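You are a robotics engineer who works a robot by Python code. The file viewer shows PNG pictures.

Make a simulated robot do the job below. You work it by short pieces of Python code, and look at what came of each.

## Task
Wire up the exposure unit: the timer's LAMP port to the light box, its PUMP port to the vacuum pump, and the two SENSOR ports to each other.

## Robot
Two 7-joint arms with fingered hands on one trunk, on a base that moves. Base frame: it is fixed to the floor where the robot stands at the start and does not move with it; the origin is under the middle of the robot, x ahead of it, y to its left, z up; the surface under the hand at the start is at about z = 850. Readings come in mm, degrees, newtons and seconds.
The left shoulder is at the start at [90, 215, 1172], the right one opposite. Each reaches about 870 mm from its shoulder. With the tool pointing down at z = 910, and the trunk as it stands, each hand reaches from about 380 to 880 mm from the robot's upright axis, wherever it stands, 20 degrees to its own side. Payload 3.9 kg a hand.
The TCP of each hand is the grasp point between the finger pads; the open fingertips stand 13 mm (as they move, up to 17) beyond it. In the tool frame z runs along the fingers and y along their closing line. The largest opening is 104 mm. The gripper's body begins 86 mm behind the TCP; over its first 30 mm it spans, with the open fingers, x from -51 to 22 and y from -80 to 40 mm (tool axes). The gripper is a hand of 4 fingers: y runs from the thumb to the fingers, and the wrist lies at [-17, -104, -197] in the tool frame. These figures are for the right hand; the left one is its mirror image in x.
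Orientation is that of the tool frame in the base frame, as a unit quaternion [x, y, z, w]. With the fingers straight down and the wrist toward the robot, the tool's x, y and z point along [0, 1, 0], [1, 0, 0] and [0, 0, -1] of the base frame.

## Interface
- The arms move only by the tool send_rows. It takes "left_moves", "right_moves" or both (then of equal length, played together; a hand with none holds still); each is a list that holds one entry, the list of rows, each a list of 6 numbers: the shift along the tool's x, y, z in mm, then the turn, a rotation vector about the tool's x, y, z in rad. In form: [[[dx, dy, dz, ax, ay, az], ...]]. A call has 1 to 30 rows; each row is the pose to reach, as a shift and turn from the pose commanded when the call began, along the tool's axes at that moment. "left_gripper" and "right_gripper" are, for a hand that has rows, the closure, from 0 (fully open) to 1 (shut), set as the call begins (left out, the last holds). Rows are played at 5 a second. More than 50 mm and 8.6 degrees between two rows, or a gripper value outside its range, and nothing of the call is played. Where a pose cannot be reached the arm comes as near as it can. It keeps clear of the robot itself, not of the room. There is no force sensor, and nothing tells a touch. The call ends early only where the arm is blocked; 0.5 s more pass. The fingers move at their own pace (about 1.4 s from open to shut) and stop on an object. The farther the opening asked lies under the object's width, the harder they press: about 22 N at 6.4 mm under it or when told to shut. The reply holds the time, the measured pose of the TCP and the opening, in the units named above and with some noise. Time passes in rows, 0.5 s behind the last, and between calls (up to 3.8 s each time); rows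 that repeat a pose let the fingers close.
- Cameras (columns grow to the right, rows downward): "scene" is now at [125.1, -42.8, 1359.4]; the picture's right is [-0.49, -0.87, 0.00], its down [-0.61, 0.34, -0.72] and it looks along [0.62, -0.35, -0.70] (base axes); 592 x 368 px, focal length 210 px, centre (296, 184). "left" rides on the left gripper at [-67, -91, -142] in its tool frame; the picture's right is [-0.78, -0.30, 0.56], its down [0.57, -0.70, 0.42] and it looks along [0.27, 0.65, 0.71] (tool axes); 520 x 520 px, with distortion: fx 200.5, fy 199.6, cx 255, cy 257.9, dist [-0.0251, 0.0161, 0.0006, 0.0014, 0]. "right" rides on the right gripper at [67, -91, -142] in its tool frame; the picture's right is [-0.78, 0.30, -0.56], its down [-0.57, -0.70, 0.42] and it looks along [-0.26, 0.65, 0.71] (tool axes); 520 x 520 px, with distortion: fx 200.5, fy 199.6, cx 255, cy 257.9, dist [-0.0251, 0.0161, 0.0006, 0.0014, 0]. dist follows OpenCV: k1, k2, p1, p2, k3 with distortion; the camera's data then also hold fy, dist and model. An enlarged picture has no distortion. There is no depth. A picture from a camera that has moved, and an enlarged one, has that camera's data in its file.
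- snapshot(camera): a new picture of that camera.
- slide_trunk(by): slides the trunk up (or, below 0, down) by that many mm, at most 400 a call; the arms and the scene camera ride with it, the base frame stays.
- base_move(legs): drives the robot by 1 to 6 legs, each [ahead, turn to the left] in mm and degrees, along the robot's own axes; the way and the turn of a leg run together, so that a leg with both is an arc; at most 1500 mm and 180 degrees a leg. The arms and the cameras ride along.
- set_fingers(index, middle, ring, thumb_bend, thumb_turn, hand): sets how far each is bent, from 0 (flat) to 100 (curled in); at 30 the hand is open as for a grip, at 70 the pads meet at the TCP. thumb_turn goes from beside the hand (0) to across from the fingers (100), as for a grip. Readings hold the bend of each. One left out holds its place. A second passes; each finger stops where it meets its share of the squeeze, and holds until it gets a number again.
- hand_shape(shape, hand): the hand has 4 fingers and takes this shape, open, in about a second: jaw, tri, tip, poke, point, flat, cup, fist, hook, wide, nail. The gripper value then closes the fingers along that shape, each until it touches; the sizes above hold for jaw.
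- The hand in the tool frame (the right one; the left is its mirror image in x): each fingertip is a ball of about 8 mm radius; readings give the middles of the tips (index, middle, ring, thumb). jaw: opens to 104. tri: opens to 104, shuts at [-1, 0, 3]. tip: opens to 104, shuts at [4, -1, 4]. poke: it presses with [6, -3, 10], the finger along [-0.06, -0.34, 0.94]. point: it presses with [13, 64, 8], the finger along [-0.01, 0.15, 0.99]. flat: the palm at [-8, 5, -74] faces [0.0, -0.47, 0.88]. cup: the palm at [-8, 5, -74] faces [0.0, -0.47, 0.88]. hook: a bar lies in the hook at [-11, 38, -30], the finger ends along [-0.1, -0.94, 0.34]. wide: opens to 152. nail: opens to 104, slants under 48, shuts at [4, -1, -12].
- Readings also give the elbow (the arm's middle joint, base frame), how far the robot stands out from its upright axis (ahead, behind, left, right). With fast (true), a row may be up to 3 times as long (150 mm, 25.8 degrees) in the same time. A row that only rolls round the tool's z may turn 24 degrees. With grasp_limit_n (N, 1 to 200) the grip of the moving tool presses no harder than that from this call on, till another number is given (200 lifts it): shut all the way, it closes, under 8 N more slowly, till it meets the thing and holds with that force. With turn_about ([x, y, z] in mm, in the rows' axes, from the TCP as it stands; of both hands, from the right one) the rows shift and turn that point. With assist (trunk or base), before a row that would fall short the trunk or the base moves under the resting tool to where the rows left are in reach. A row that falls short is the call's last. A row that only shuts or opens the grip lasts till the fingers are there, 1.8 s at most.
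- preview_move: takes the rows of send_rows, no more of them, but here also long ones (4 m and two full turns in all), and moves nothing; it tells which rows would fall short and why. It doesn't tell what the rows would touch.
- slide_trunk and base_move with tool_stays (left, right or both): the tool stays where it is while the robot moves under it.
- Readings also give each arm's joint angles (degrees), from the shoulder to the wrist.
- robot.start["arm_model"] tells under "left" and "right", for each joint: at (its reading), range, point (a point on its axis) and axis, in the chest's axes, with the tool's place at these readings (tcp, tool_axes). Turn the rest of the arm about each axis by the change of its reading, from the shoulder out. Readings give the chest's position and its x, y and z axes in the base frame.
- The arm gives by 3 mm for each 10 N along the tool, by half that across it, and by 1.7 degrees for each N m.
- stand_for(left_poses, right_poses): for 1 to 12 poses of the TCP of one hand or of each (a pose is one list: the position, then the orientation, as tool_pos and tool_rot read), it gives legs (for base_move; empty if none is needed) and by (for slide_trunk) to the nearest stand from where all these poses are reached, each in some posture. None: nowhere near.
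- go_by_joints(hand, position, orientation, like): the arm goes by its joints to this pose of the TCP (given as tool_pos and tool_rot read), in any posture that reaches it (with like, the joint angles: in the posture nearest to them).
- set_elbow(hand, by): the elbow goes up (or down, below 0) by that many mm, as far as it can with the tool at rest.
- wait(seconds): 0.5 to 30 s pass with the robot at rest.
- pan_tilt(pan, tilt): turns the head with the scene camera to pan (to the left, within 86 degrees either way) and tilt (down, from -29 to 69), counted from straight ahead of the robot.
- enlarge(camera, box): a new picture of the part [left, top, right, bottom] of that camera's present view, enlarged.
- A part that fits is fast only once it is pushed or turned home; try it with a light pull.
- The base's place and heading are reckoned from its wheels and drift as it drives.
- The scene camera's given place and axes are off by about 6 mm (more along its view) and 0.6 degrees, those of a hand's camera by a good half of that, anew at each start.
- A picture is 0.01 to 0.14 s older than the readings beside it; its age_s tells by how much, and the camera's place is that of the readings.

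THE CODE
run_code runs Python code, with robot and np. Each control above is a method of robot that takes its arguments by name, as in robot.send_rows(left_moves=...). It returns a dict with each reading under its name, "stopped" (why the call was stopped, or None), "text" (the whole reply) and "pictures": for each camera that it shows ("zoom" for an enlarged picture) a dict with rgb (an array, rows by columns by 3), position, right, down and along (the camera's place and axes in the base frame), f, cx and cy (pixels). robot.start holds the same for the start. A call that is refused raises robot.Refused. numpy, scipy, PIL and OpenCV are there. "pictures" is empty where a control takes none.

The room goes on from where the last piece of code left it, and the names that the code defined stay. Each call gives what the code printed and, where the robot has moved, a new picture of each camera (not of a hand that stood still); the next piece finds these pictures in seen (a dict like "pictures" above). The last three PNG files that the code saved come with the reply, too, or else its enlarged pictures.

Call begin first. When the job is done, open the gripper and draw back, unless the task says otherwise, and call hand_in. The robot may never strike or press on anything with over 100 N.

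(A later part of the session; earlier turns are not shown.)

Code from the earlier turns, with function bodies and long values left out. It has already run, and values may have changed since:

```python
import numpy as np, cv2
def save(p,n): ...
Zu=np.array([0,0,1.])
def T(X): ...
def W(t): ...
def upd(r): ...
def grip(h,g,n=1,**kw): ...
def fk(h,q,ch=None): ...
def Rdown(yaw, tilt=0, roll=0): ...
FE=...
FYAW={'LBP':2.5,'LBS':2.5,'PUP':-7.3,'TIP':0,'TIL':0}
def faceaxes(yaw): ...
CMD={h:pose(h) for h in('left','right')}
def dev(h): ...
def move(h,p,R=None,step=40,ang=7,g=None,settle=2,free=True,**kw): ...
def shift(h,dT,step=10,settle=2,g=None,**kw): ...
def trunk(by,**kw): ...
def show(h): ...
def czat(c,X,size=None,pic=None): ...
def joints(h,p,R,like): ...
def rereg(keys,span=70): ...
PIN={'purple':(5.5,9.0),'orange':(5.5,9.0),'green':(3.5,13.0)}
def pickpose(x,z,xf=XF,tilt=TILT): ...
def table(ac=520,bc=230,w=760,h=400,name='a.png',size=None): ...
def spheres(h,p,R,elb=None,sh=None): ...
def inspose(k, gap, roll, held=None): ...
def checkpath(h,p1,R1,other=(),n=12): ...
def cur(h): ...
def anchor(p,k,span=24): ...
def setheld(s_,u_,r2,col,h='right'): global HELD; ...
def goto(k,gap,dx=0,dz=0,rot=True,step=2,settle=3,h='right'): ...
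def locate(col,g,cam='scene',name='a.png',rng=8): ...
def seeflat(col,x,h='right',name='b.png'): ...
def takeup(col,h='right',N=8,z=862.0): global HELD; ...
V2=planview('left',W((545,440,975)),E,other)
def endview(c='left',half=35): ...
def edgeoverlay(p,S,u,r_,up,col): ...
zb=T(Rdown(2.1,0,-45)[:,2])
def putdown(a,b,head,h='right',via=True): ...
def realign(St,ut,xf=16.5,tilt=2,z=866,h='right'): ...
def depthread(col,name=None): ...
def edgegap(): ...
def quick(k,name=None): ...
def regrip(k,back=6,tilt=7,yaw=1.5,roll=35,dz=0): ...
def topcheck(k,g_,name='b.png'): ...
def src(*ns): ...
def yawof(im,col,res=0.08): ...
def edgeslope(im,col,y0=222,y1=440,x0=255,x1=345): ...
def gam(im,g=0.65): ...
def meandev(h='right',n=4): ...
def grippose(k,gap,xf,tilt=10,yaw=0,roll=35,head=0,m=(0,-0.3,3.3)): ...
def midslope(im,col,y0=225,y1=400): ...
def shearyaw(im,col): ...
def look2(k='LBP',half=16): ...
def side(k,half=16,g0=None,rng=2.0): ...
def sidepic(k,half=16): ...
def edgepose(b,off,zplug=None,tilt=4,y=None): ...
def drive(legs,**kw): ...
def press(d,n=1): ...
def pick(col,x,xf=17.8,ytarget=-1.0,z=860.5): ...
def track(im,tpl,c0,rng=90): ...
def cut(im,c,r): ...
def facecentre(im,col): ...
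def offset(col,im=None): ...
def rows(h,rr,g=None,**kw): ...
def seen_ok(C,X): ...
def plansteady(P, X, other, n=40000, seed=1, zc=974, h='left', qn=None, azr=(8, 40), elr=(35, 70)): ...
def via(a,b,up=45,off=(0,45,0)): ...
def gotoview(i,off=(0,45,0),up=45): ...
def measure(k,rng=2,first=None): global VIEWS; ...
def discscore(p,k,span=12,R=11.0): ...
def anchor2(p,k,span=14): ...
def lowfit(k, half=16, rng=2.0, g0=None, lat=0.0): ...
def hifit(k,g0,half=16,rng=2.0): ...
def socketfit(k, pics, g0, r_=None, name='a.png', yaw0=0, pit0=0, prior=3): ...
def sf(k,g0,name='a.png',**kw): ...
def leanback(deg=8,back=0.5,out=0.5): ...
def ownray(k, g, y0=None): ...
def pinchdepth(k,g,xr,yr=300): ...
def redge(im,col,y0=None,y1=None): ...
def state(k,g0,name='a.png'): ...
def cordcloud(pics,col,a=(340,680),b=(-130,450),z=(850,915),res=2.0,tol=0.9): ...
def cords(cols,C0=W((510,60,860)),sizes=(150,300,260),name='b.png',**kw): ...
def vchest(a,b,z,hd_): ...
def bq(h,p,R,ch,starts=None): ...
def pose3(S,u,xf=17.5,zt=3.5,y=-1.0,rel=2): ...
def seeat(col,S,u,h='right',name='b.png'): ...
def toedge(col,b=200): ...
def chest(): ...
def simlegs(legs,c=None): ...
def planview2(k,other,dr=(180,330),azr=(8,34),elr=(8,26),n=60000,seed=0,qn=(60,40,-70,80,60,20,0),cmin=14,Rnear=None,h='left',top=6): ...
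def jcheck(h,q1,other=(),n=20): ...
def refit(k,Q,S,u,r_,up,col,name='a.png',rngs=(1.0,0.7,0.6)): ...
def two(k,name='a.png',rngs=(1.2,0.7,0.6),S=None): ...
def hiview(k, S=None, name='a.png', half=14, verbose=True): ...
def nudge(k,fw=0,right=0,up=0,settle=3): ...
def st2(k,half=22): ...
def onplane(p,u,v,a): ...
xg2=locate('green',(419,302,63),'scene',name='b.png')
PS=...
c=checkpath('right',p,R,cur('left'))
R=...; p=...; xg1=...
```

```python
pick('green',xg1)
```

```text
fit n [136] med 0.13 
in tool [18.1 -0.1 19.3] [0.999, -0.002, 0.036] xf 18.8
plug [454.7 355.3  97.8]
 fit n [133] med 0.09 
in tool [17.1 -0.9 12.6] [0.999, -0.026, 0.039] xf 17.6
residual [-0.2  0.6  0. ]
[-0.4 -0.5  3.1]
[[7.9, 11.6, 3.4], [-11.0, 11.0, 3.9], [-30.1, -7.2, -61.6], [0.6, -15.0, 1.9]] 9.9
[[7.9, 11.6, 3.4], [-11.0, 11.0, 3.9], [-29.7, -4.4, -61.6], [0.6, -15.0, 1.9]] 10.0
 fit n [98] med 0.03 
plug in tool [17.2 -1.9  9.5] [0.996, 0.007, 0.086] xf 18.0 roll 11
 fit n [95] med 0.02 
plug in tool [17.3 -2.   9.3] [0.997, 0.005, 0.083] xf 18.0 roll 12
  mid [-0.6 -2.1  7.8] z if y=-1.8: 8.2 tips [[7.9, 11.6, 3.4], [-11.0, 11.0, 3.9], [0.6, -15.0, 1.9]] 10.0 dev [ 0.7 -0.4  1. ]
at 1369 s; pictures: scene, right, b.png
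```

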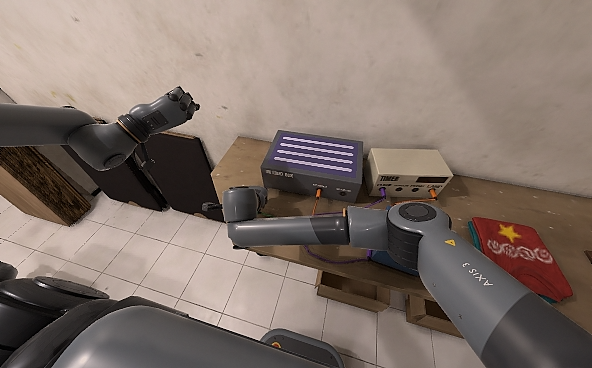

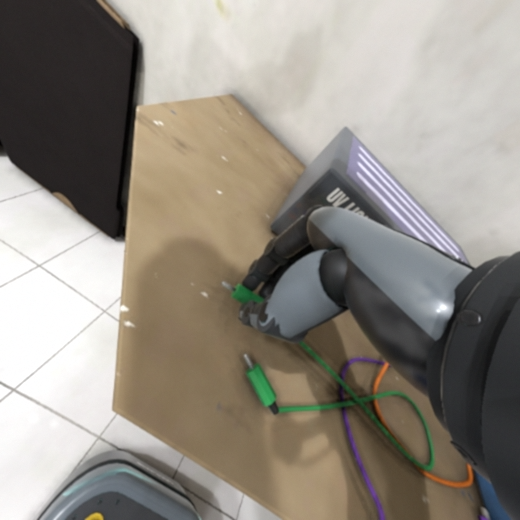

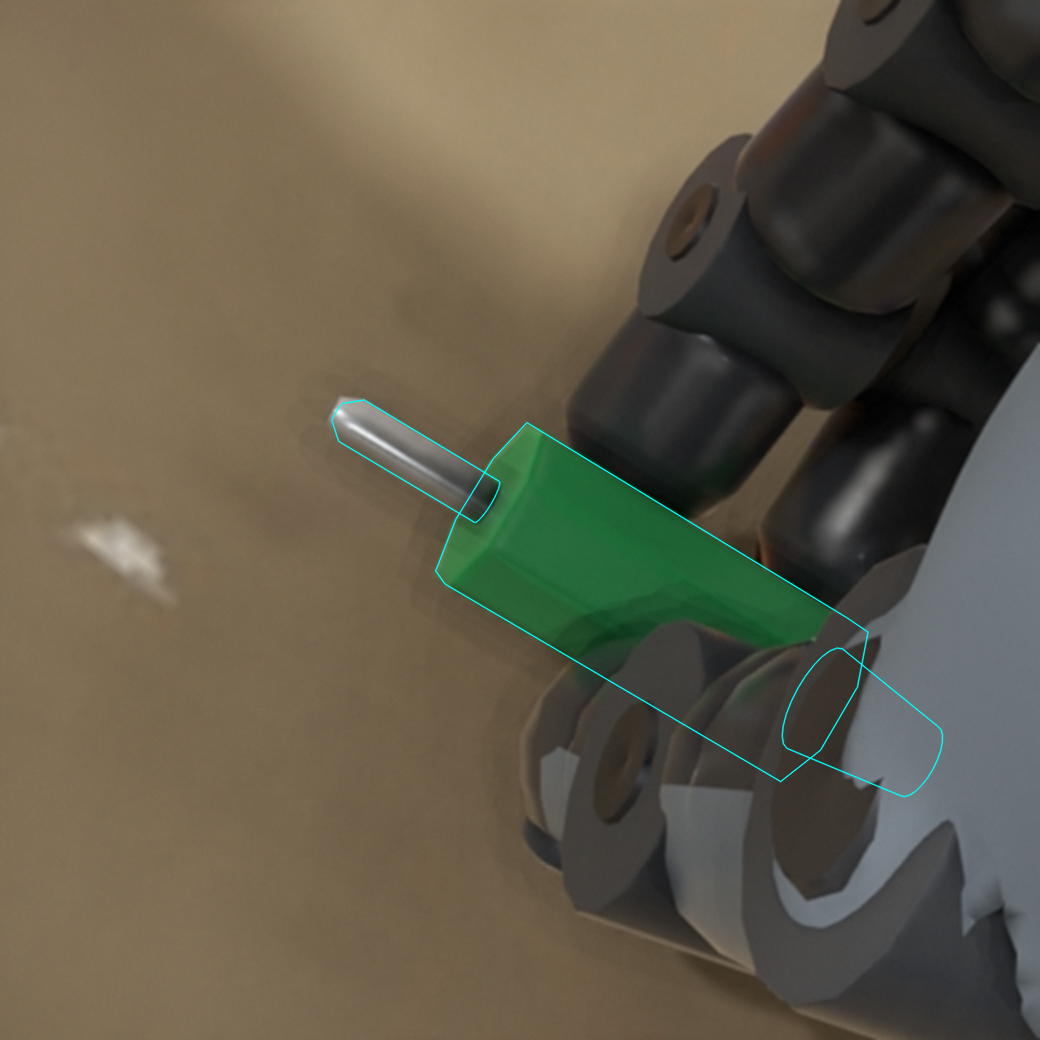

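```python
move('right',W((470,290,960)),Rdown(3,2,-10),step=15,ang=3,settle=0); move('right',W((490,200,975)),Rdown(-2,2,-18),step=15,ang=3,settle=1)
pp=V2[2][1]+W((-80,170,100)); e,m_,q=bq('left',pp,V2[2][2],None,starts=[[24,43,-32,90,-47,14,31]]); print(e,m_,q,jcheck('left',q,cur('right')))
w,_=jcheck('left',q,cur('right'))
if e<1 and w.min()>40:
    try: joints('left',pp,V2[2][2],q)
    except robot.Refused as ex_r: print(ex_r)
show('left')
```

```text
0.0002747771892552585 61.09287354367645 [ -0.4  75.8 -11.   82.9  -4.2  49.6   9.8] (array([178., 217.]), [[560.0, 512.0, 1199.0], [615.0, 593.0, 1162.0], [625.0, 609.0, 1093.0], [623.0, 561.0, 1065.0], [612.0, 524.0, 1122.0]])
left T [ 611.1  525.6 1120.6] x [0.315, 0.287, 0.905] z [0.947, -0.16, -0.279] w 96.1 q [-0.6, 74.7, -9.8, 82.6, -6.2, 49.9, 11.1] elb [  99.8  591.5 1177.4]
at 1376 s; pictures: scene, right, left
```

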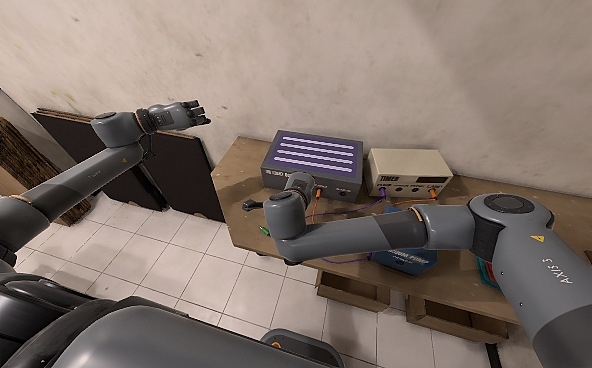

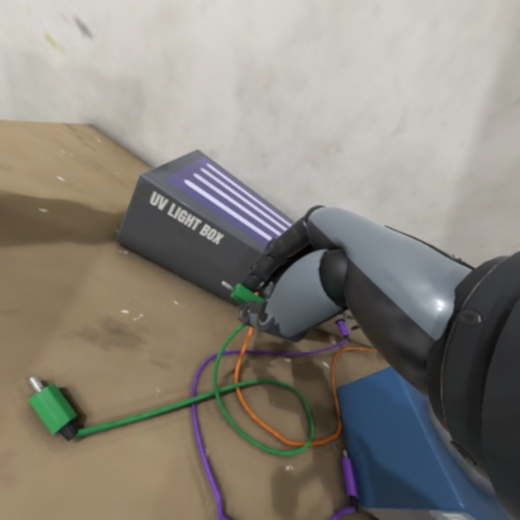

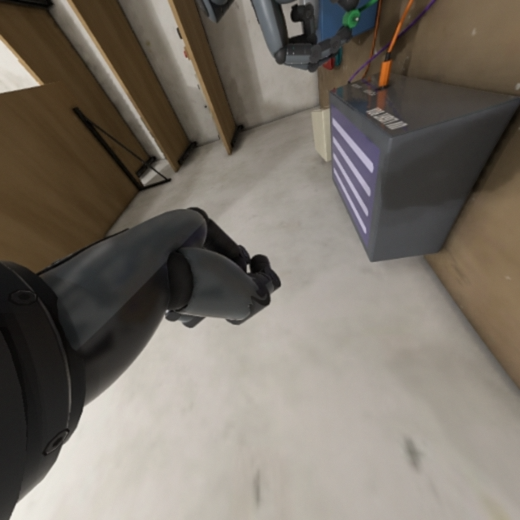

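```python
save(toedge('green',b=200),'a.png'); o,im=offset('green'); save(im,'b.png')
```

```text
[ 33. 111.  59.   0.]
 fit n [92] med 0.03 
plug in tool [17.1 -2.2  9.4] [0.998, -0.005, 0.068] xf 17.7 roll 10
  mid [-0.6 -2.1  8.2] z if y=-1.7: 8.9 tips [[8.0, 11.1, 3.9], [-11.4, 11.1, 4.0], [-0.3, -14.5, 2.4]] 9.2 dev [1.  1.3 0.4]
  edge gap 15.6 side 0.4 plug mid in cmd tool [-1.1 -1.5  6. ] axis [0.998, -0.062, 0.008] roll 11
  edge gap 5.0 side -0.7 plug mid in cmd tool [-1.7 -2.1  5. ] axis [1.0, -0.021, 0.02] roll 12
  edge gap 2.7 side -0.4 plug mid in cmd tool [-2.8 -2.8  2.8] axis [0.999, -0.024, 0.036] roll 11
   offset 2.93 span 24.3 (0.86 0.79) dev [-1.8  0.5  0.1] 9.4
at 1385 s; pictures: scene, right, left, a.png, b.png
```

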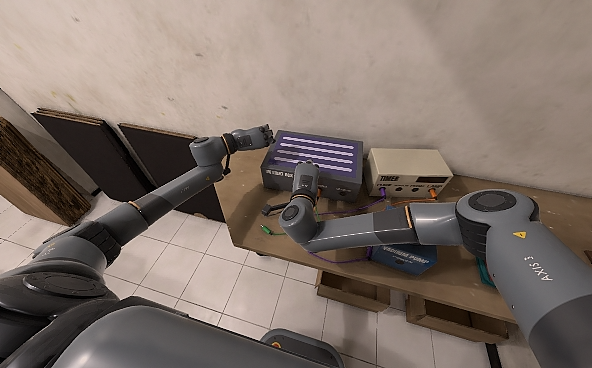

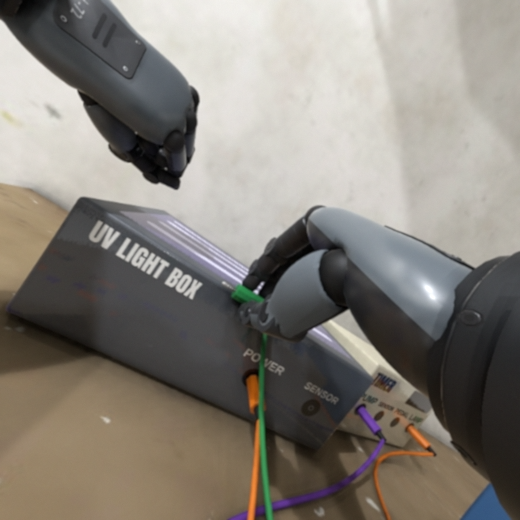

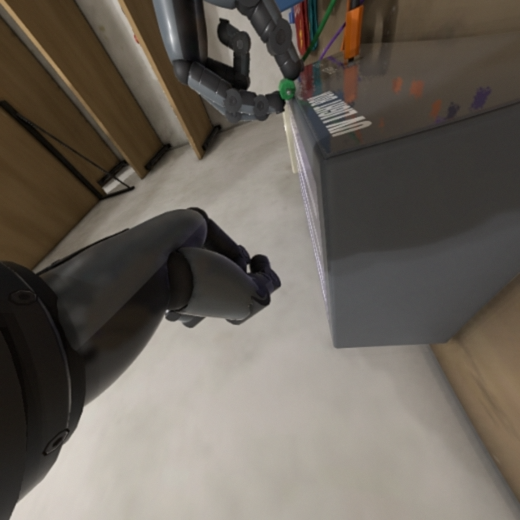

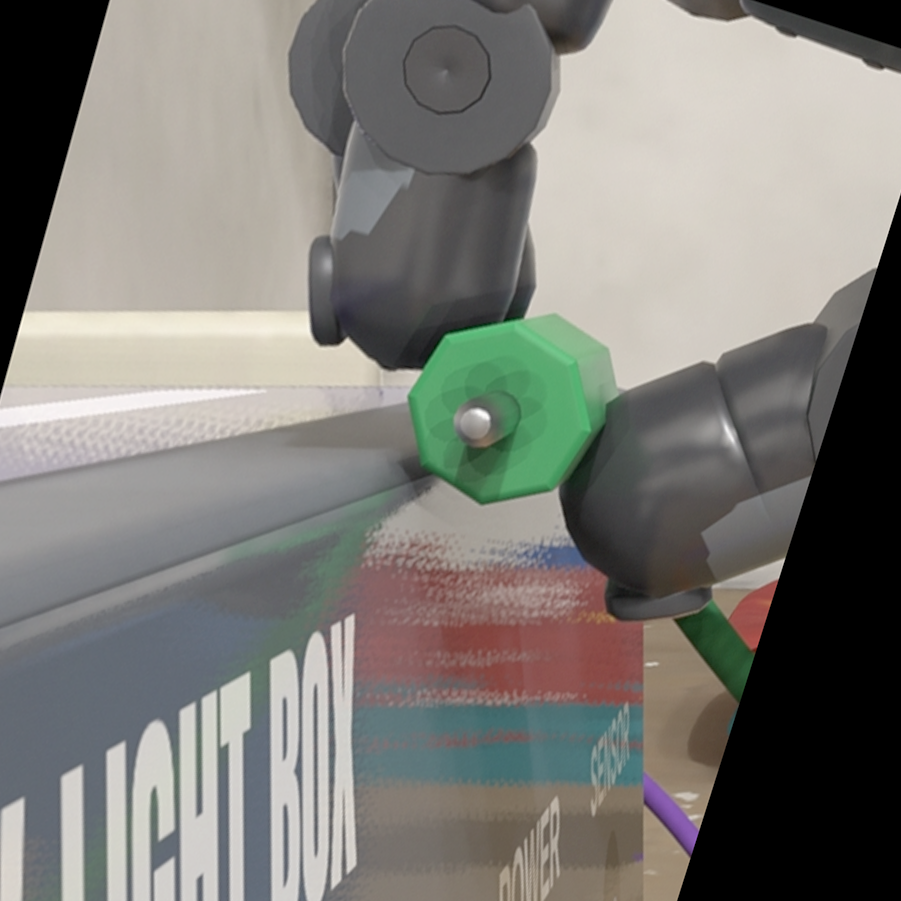

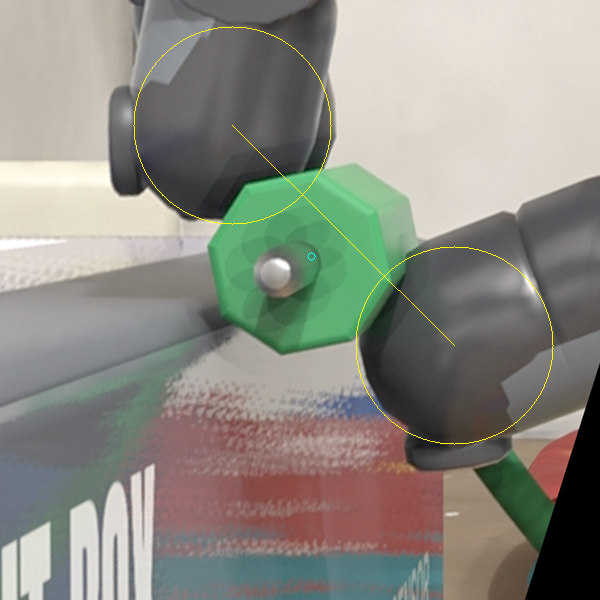

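```python
ims=[]
rows('right',[[0]*6]*3,None,grasp_limit_n=1.5); o,im=offset('green'); ims.append(im)
for i in range(7):
    if o<1.3: break
    press(0.6); o,im=offset('green'); ims.append(im)
save(np.hstack([ims[0],ims[len(ims)//2],ims[-1]]),'a.png'); depthread('green')
```

```text
offset 2.51 span 25.3 (0.88 0.78) dev [-1.5  0.3 -0.1] 10.5
   offset 2.57 span 25.8 (0.89 0.77) dev [-2.1  0.5  0. ] 9.1
   offset 1.82 span 25.6 (0.89 0.73) dev [-1.5 -0.4  1.1] 9.1
   offset 1.52 span 25.6 (0.88 0.72) dev [-2.3 -0.4  1.2] 9.1
   offset 0.75 span 25.6 (0.87 0.70) dev [-1.9  1.3  0.1] 9.1
 fit n [97] med 0.02 
plug in tool [17.4 -4.4  6.6] [0.997, -0.035, 0.064] xf 17.9 roll 33
  mid [-0.5 -3.7  5.4] z if y=-2.9: 6.8 tips [[8.6, 9.9, 3.4], [-10.7, 11.6, 3.1], [0.0, -16.5, 3.1]] 9.1 dev [-1.9  1.3  0.1]
at 1390 s; pictures: scene, a.png
```

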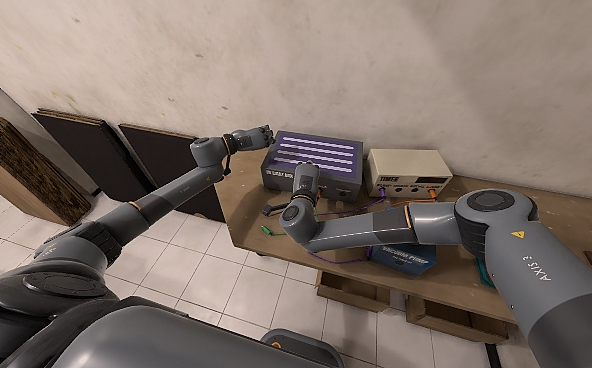

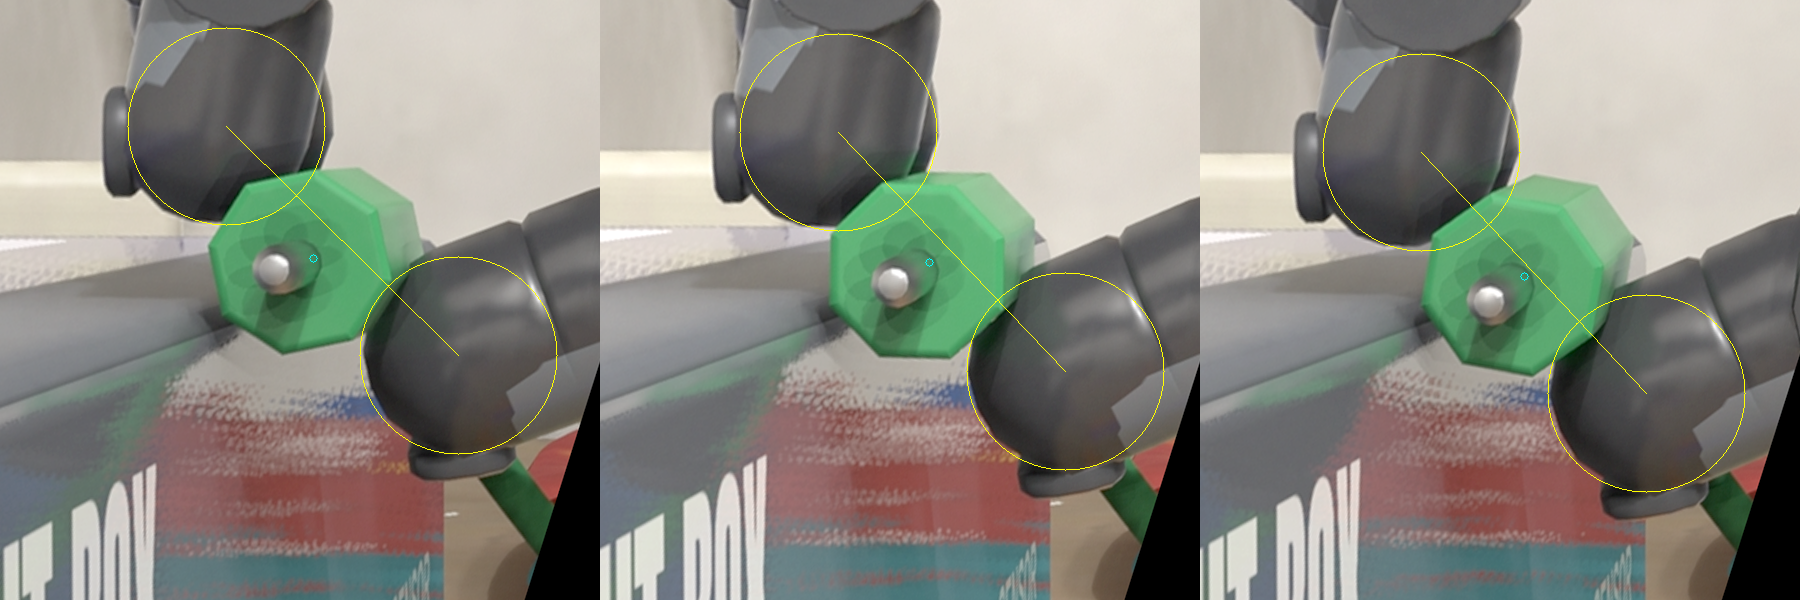

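```python
ims=[]; press(-0.9); o,im=offset('green')
for N in (3,5,8,12,17,200):
    rows('right',[[0]*6]*3,None,grasp_limit_n=N); o,im=offset('green')
    if N in(5,12,200): ims.append(im)
    if o<-0.8: break
save(np.hstack(ims),'a.png'); depthread('green',name='b.png')
```

```text
offset 0.60 span 25.5 (0.87 0.69) dev [-1.1  1.4 -0.5] 9.2
   offset 0.51 span 25.0 (0.88 0.71) dev [-1.1  1.4 -0.5] 9.9
   offset 0.28 span 25.1 (0.89 0.71) dev [-1.5  1.6 -0.5] 8.4
   offset 0.06 span 24.2 (0.84 0.75) dev [ 0.   0.1 -0.5] 10.1
   offset 0.02 span 23.6 (0.81 0.75) dev [ 0.1  0.1 -0.5] 9.8
   offset 0.09 span 23.2 (0.82 0.75) dev [-0.1  0.1 -0.4] 8.2
   offset 0.12 span 23.0 (0.81 0.72) dev [-0.1  0.2 -0.4] 7.4
 fit n [105] med 0.06 
plug in tool [17.7 -2.7  4. ] [0.999, -0.001, 0.033] xf 17.8 roll 34
  mid [-0.1 -2.7  3.4] z if y=-1.5: 5.4 tips [[7.7, 10.1, 3.1], [-11.5, 11.3, 3.5], [0.5, -13.6, 2.1]] 7.4 dev [-0.1  0.2 -0.4]
at 1395 s; pictures: scene, a.png, b.png
```

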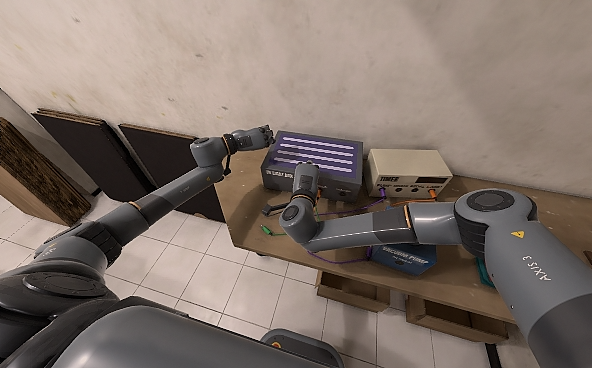

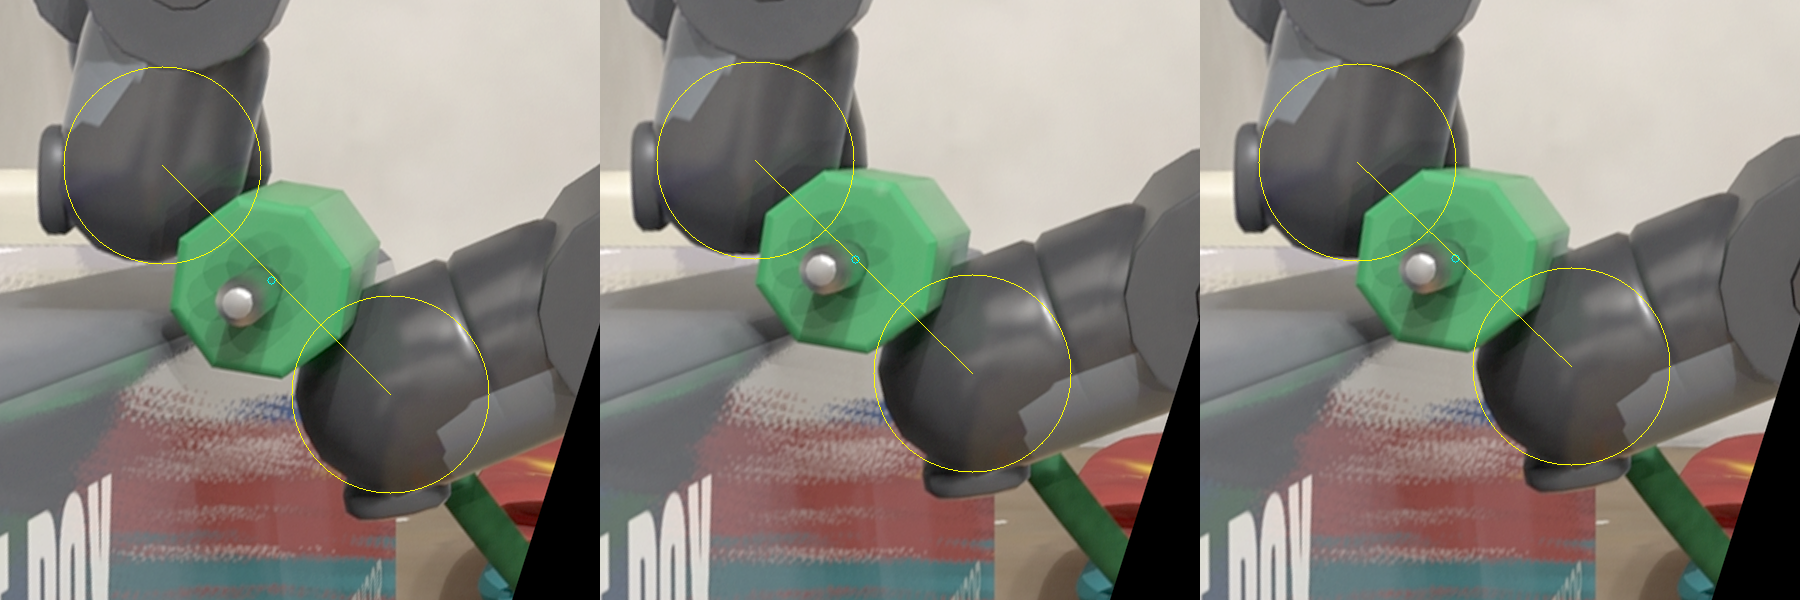

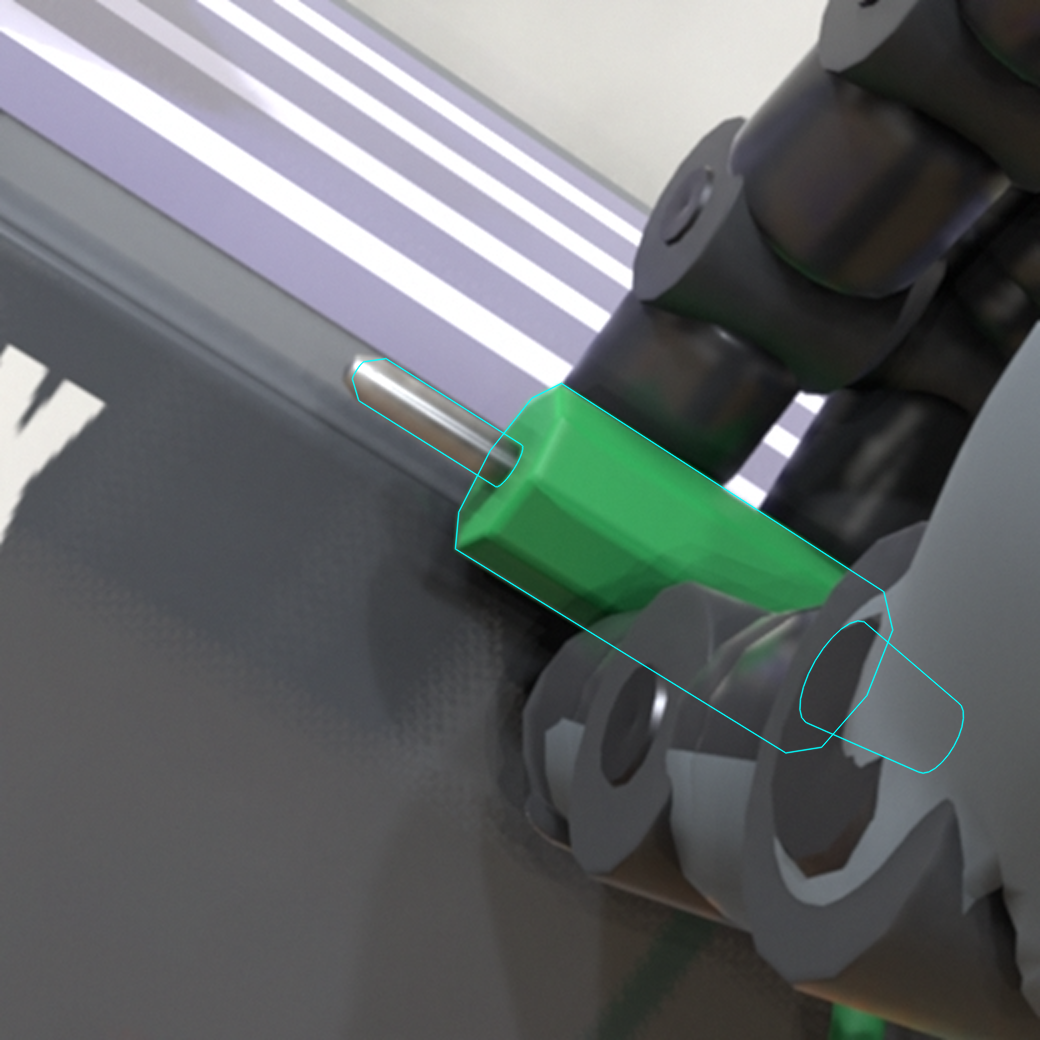

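```python
press(-12); p,R=CMD['right']; move('right',p-W(zb)*50,R,step=15,settle=0)
for pp,R in [((520,90,1015),Rdown(-20,2,-15)),((580,-15,1010),Rdown(-50,3,0))]:
    c=checkpath('right',W(pp),R,cur('left')); print(c)
    if c[3]>1 or c[0]<-5: break
    move('right',W(pp),R,step=12,ang=3,settle=1)
show('right'); depthread('green')
pl,Rl=CMD['left']; move('left',pl+W((-90,60,90)),Rl,step=30,settle=2)
save(czat('left',W((480,100,900)),260),'a.png'); save(czat('scene',W((480,120,880)),150),'b.png')
```

```text
[ 62. 129.   9.   0.]
[ 46. 199.   6.   0.]
right T [ 581.4  -17.5 1009.3] x [0.764, 0.642, 0.058] z [0.048, 0.032, -0.998] w 7.3 q [59.5, 43.5, -66.0, 110.5, 38.1, -109.0, 121.0] elb [ 329.9 -265.1 1177.5]
 fit n [102] med 0.04 
plug in tool [17.5 -1.2  6. ] [0.998, 0.03, 0.046] xf 17.7 roll 36
  mid [-0.2 -1.7  5.2] z if y=-2.2: 4.5 tips [[8.2, 11.0, 3.0], [-11.1, 10.0, 3.2], [1.8, -14.8, 3.5]] 7.3 dev [ 1.  -1.8 -0.5]
Traceback (most recent call last):
  File "code274", line 8, in <module>
    save(czat('left',W((480,100,900)),260),'a.png'); save(czat('scene',W((480,120,880)),150),'b.png')
    ~~~~^^^^^^^^^^^^^^^^^^^^^^^^^^^^^^^^^^^^^^^^^^^
  File "code4", line 4, in save
    def save(p,n): Image.fromarray(p['rgb'] if isinstance(p,dict) else p).save(n)
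                   ~~~~~~~~~~~~~~~^^^^^^^^^^^^^^^^^^^^^^^^^^^^^^^^^^^^^^^
AttributeError: 'NoneType' object has no attribute '__array_interface__'
at 1406 s; pictures: scene, right, left, 2825_zoom.png
```

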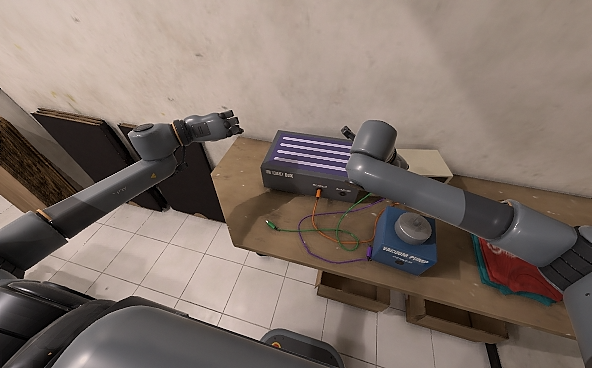

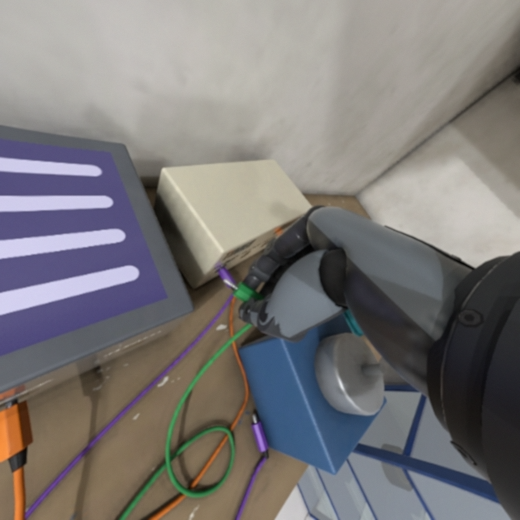

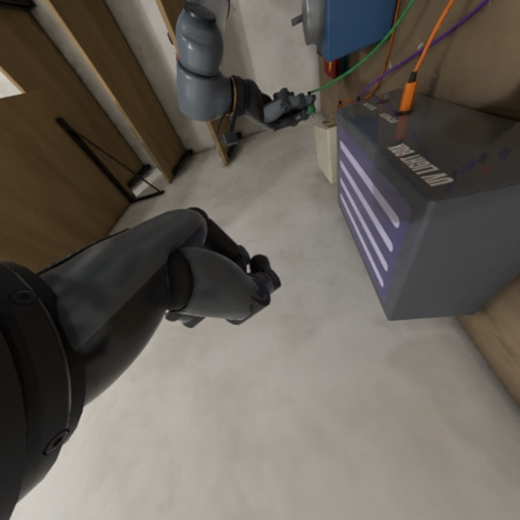

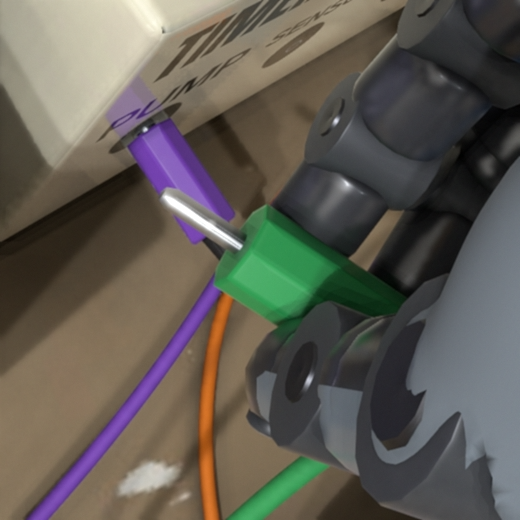

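```python
k='TIS'; n,ex=faceaxes(FYAW[k]); X=W(FE[k])
pI,RI=inspose(k,16,35); print(T(pI))
move('right',W((625,-120,1005)),Rdown(-72,3,12),step=10,ang=3,settle=0); move('right',pI+Zu*95,RI,step=10,ang=3,settle=2); show('right')
e,m_,qI=bq('right',*inspose(k,0,35),None); oth=spheres('right',*inspose(k,0,35),fk('right',qI)[2][3])
for off in (50,75):
    P=X+n*60-ex*off; P[2]=974; print('P',T(P)); o_=plansteady(P,X,oth,n=30000,qn=[70,20,-70,60,40,-40,50],elr=(45,70),azr=(12,40))
    if off==50: oS1=o_
    else: oS2=o_
oL=planview2(k,oth,dr=(160,300),azr=(14,38),elr=(14,24),Rnear=oS2[0][2],cmin=16,qn=(20,10,-30,90,-10,0,-30))
save(czat('scene',W((480,80,880)),170),'b.png')
```

```text
[ 616.9 -134.2  901.6]
right T [ 616.6 -134.4  996. ] x [0.976, 0.212, 0.054] z [-0.079, 0.57, -0.818] w 7.6 q [47.1, 53.9, -40.3, 95.5, 67.1, -97.5, 118.7] elb [ 280.6 -322.3 1165.9]
P [709.  -57.7 974. ]
89
[691.6 -52.7 956.4] z [0.07, -0.55, -0.83] y [0.99, 0.13, -0.01] [ 55.  12. -59.  69.  23. -49.  90.] [ 42.  32.  24.  65. 232.]
[705.4 -37.8 958. ] z [0.04, -0.28, -0.96] y [0.87, -0.45, 0.17] [ 67.  17. -70.  64.  49. -36.  45.] [ 55.  51.  20.  57. 232.]
[707.4 -35.8 959.5] z [0.05, -0.21, -0.98] y [0.84, -0.52, 0.16] [ 69.  17. -71.  63.  52. -38.  39.] [ 60.  47.  21.  57. 231.]
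[709.8 -36.2 959.1] z [0.02, -0.23, -0.97] y [0.78, -0.61, 0.16] [ 69.  16. -67.  59.  63. -36.  22.] [ 59.  50.  15.  55. 236.]
[709.1 -35.7 959.5] z [0.24, -0.19, -0.95] y [0.85, -0.43, 0.3] [ 62.  17. -71.  68.  23. -38.  59.] [ 52.  46.  32.  54. 214.]
P [703.5 -33.3 974. ]
154
[686.1 -28.3 956.4] z [0.07, -0.55, -0.83] y [0.99, 0.13, -0.01] [ 52.  16. -58.  74.  23. -50.  89.] [ 42.  57.  19.  60. 243.]
[699.9 -13.4 958. ] z [0.04, -0.28, -0.96] y [0.87, -0.45, 0.17] [ 65.  23. -70.  70.  49. -37.  45.] [ 55.  73.  17.  52. 245.]
[697.   -8.2 963.9] z [0.07, -0.01, -1.0] y [0.93, -0.36, 0.07] [ 70.  18. -73.  68.  40. -54.  54.] [ 73.  43.  30.  60. 229.]
[695.2 -15.5 957.5] z [0.25, -0.2, -0.95] y [0.96, -0.08, 0.28] [ 57.  17. -68.  73.  10. -53.  81.] [ 49.  45.  38.  56. 216.]
[701.9 -11.4 959.5] z [0.05, -0.21, -0.98] y [0.84, -0.52, 0.16] [ 67.  22. -71.  69.  51. -38.  40.] [ 60.  70.  17.  52. 245.]
381 camera places
371 candidates
  [ 672.2  -21.9 1013.5] z [0.87, -0.4, -0.3] y [-0.01, -0.62, 0.78] [ 24.   5. -38.  77.   3.  12. -18.] clear 17 59 [224.  28.  14.]
  [ 673.2    6.  1026.8] z [0.96, 0.27, -0.11] y [0.29, -0.87, 0.4] [ 30.   8. -49.  72. -85. -34.  46.] clear 26 59 [207.  34.  14.]
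  [ 704.2   37.7 1001.6] z [0.88, -0.22, -0.42] y [0.16, -0.69, 0.71] [ 22.   4. -31.  80.   1.  -0. -21.] clear 17 105 [246.  19.  15.]
  [ 640.4  -16.6 1011.9] z [0.76, -0.55, -0.35] y [0.19, -0.32, 0.93] [ 17.   4. -37.  84.  12.  12.  -7.] clear 16 81 [254.  36.  17.]
  [ 670.8  -16.  1037.3] z [0.86, -0.45, -0.24] y [-0.14, -0.66, 0.74] [ 28.  12. -42.  79.   2.  15. -15.] clear 23 59 [237.  23.  17.]
  [ 589.4  -83.6 1031.6] z [0.67, -0.7, -0.23] y [-0.36, -0.58, 0.73] [ 33.  17. -55.  79.  -0.  26.  -3.] clear 34 28 [245.  35.  14.]
at 1411 s; pictures: scene, right, b.png
```

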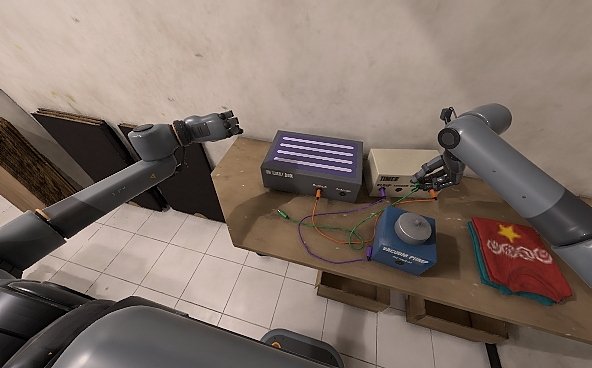

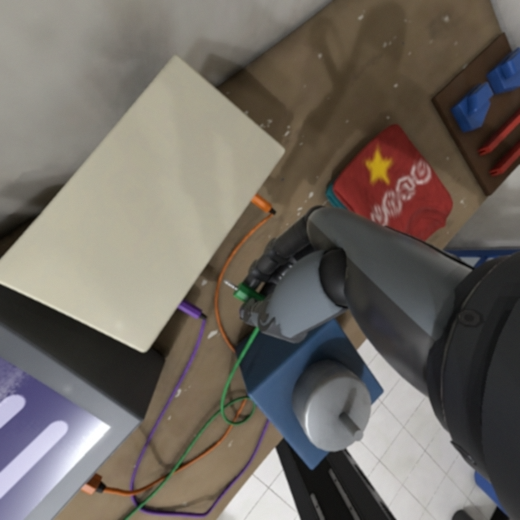

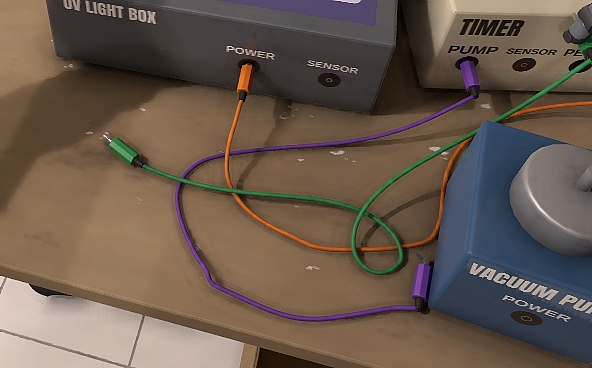

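```python
move('right',pI+Zu*30,RI,step=10,settle=0); move('right',pI,RI,step=5,settle=2); show('right'); depthread('green') if False else None
OBSP=[(oL[4][1],oL[4][2]),(oS1[4][1]+Zu*28,oS1[4][2])]; STD=oS1[4]
v=(OBSP[0][0]+W((-30,60,90)),OBSP[0][1]); c=checkpath('left',*v,cur('right')); print(c)
if c[0]>15 and c[3]<1 and c[1]>20:
    move('left',*v,step=35,settle=0); c=checkpath('left',*OBSP[0],cur('right')); print(c)
    if c[0]>10 and c[3]<1 and c[1]>20: move('left',*OBSP[0],step=15,settle=3)
show('left'); save(czat('left',X-n*20,130),'a.png'); upd(robot.pan_tilt(pan=-10,tilt=45)); save(czat('scene',X-n*30,100),'b.png')
```

```text
right T [ 616.2 -135.3  901.4] x [0.975, 0.214, 0.054] z [-0.08, 0.57, -0.818] w 7.6 q [41.6, 49.2, -45.2, 89.3, 60.1, -87.8, 116.4] elb [ 272.4 -310.  1131.4]
[ 97. 124.  35.   0.]
dev left [ 1.2 -3.5  2.1] [ 0.3  0.1 -0. ]
[23. 59. 31.  0.]
left T [ 671.8  -17.2 1037.2] x [0.49, 0.602, 0.631] z [0.861, -0.447, -0.243] w 96.1 q [26.2, 8.1, -37.6, 75.0, -13.6, 17.9, -3.2] elb [ 226.6  323.9 1010.3]
at 1421 s; pictures: scene, right, left, a.png, b.png
```

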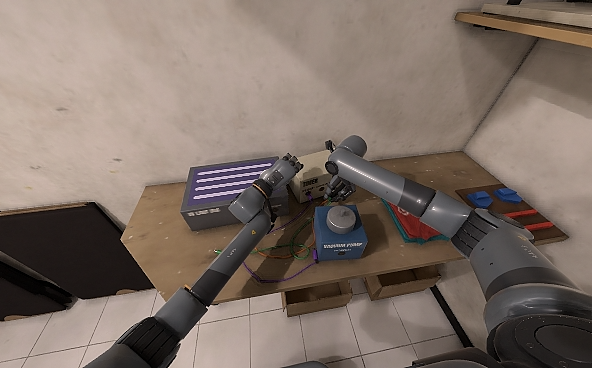

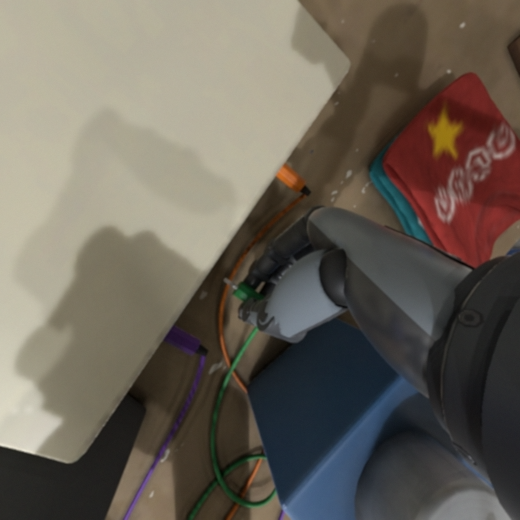

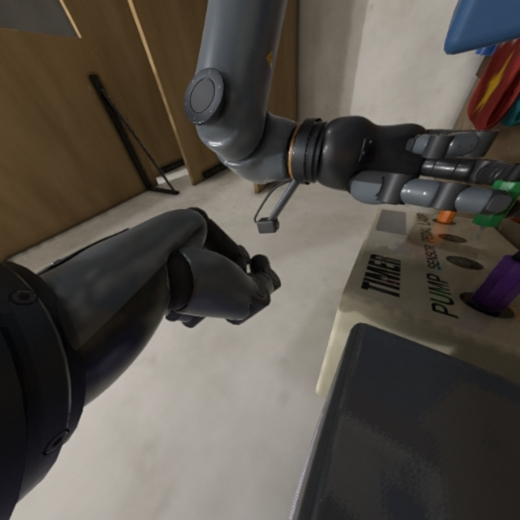

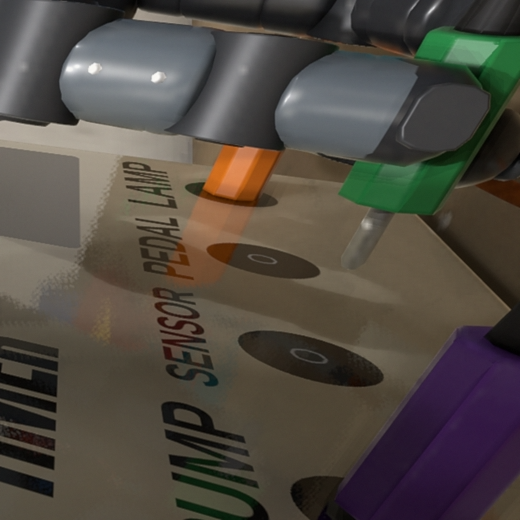

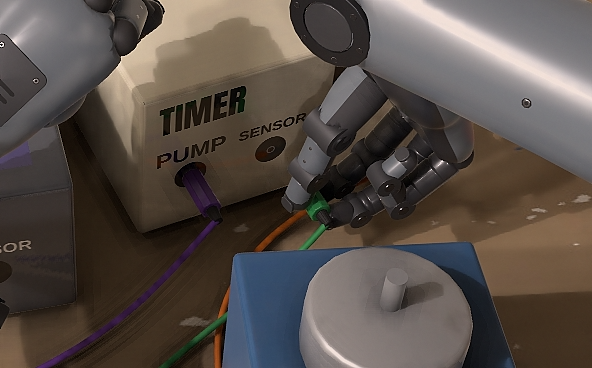

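```python
goto(k,8,rot=False); print(dev('right'))
v=via(CMD['left'],OBSP[1],45,(0,45,0)); print(checkpath('left',*v,cur('right')))
m=measure(k,rng=3); show('left')
```

```text
(array([-0.4, -0.6,  0.7]), array([-0. ,  0. , -0.2]))
[30. 59. 31.  0.]
[disc 0.59 120 0.71] [30. 59. 31.  0.] [ 3. 38. 24.  0.] True
[disc 0.53 118 0.98]  fit n [96, 99] med 0.05 
tip: gap 9.91 right 2.28 up 1.26 | axis right -0.3 up -1.0 deg
left T [709.2 -34.2 988.5] x [0.461, 0.886, -0.055] z [0.242, -0.185, -0.952] w 96.1 q [54.3, 9.8, -51.1, 69.2, 18.9, -47.2, 40.8] elb [ 327.7  301.7 1105.6]
at 1427 s; pictures: scene, right, left, a.png
```

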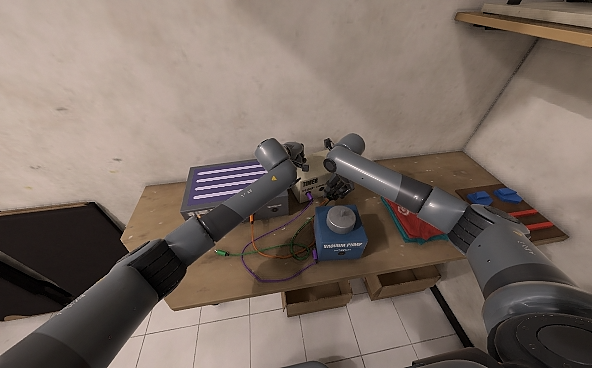

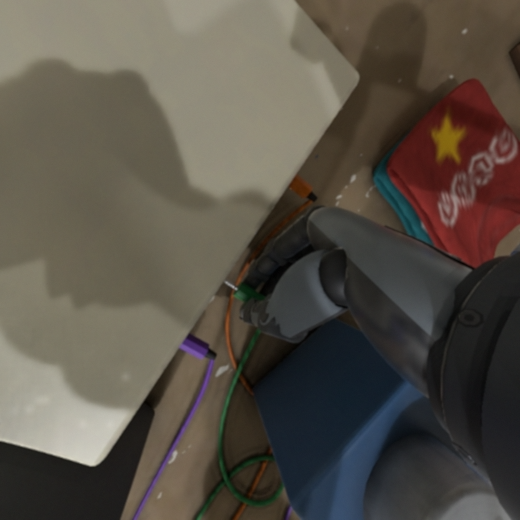

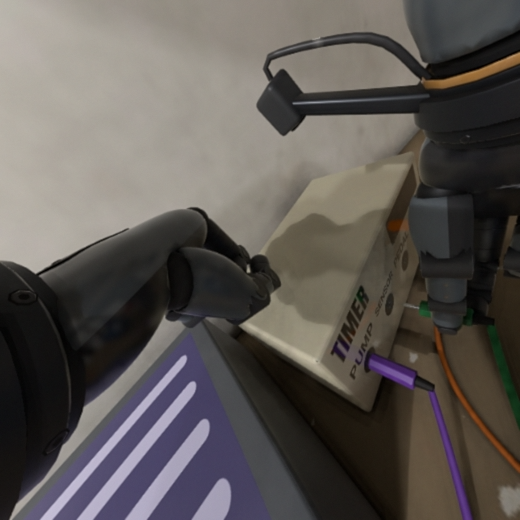

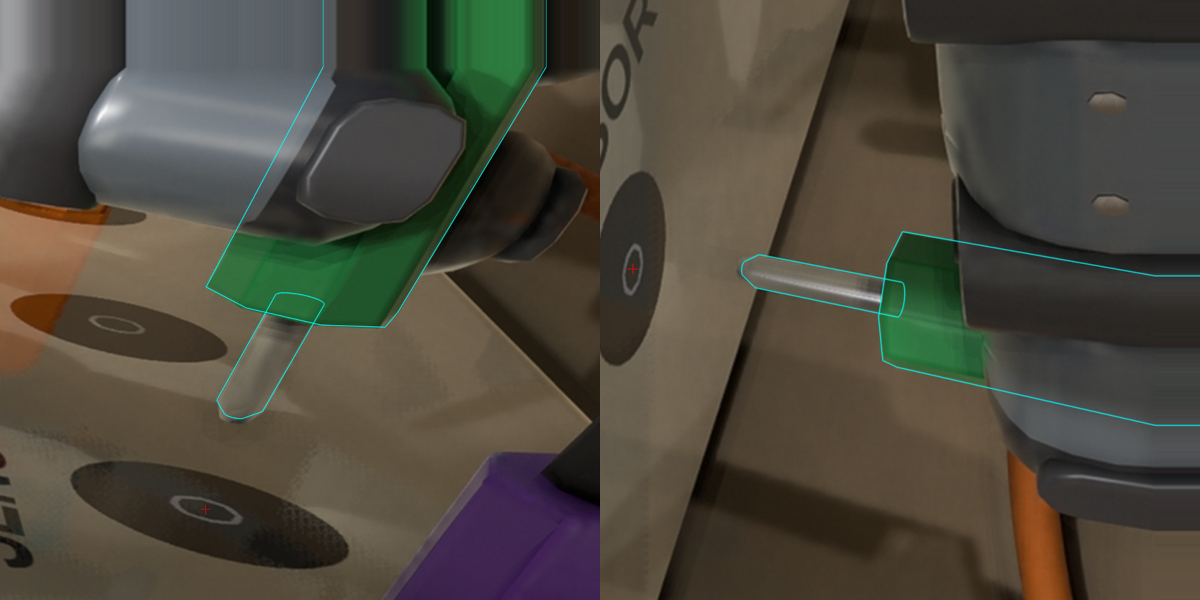

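```python
PIN['green']=(3.5,13.6)
setheld(*m[:3],'green'); goto(k,3.5,rot=True); print(dev('right'))
m=measure(k,rng=1.5); setheld(*m[:3],'green'); goto(k,2.5,rot=False); print(dev('right'))
m=measure(k,rng=1.5)
```

```text
(array([-0.7,  1.1,  0.6]), array([ 0.1, -0. ,  0.1]))
[disc 0.47 120 0.88] [ 9. 40. 34.  0.] [23. 57. 27.  0.] True
[disc 0.53 118 0.54]  fit n [87, 100] med 0.03 
tip: gap 3.46 right -1.27 up -0.70 | axis right -0.6 up 0.4 deg
(array([0. , 0.3, 0.7]), array([ 0.1, -0. ,  0.1]))
[disc 0.52 115 0.49] [30. 59. 27.  0.] [ 3. 37. 34.  0.] True
[disc 0.39 116 0.82]  fit n [125, 86] med 0.03 
tip: gap 2.69 right 0.48 up 0.90 | axis right -0.5 up 0.4 deg
at 1436 s; pictures: scene, right, a.png
```

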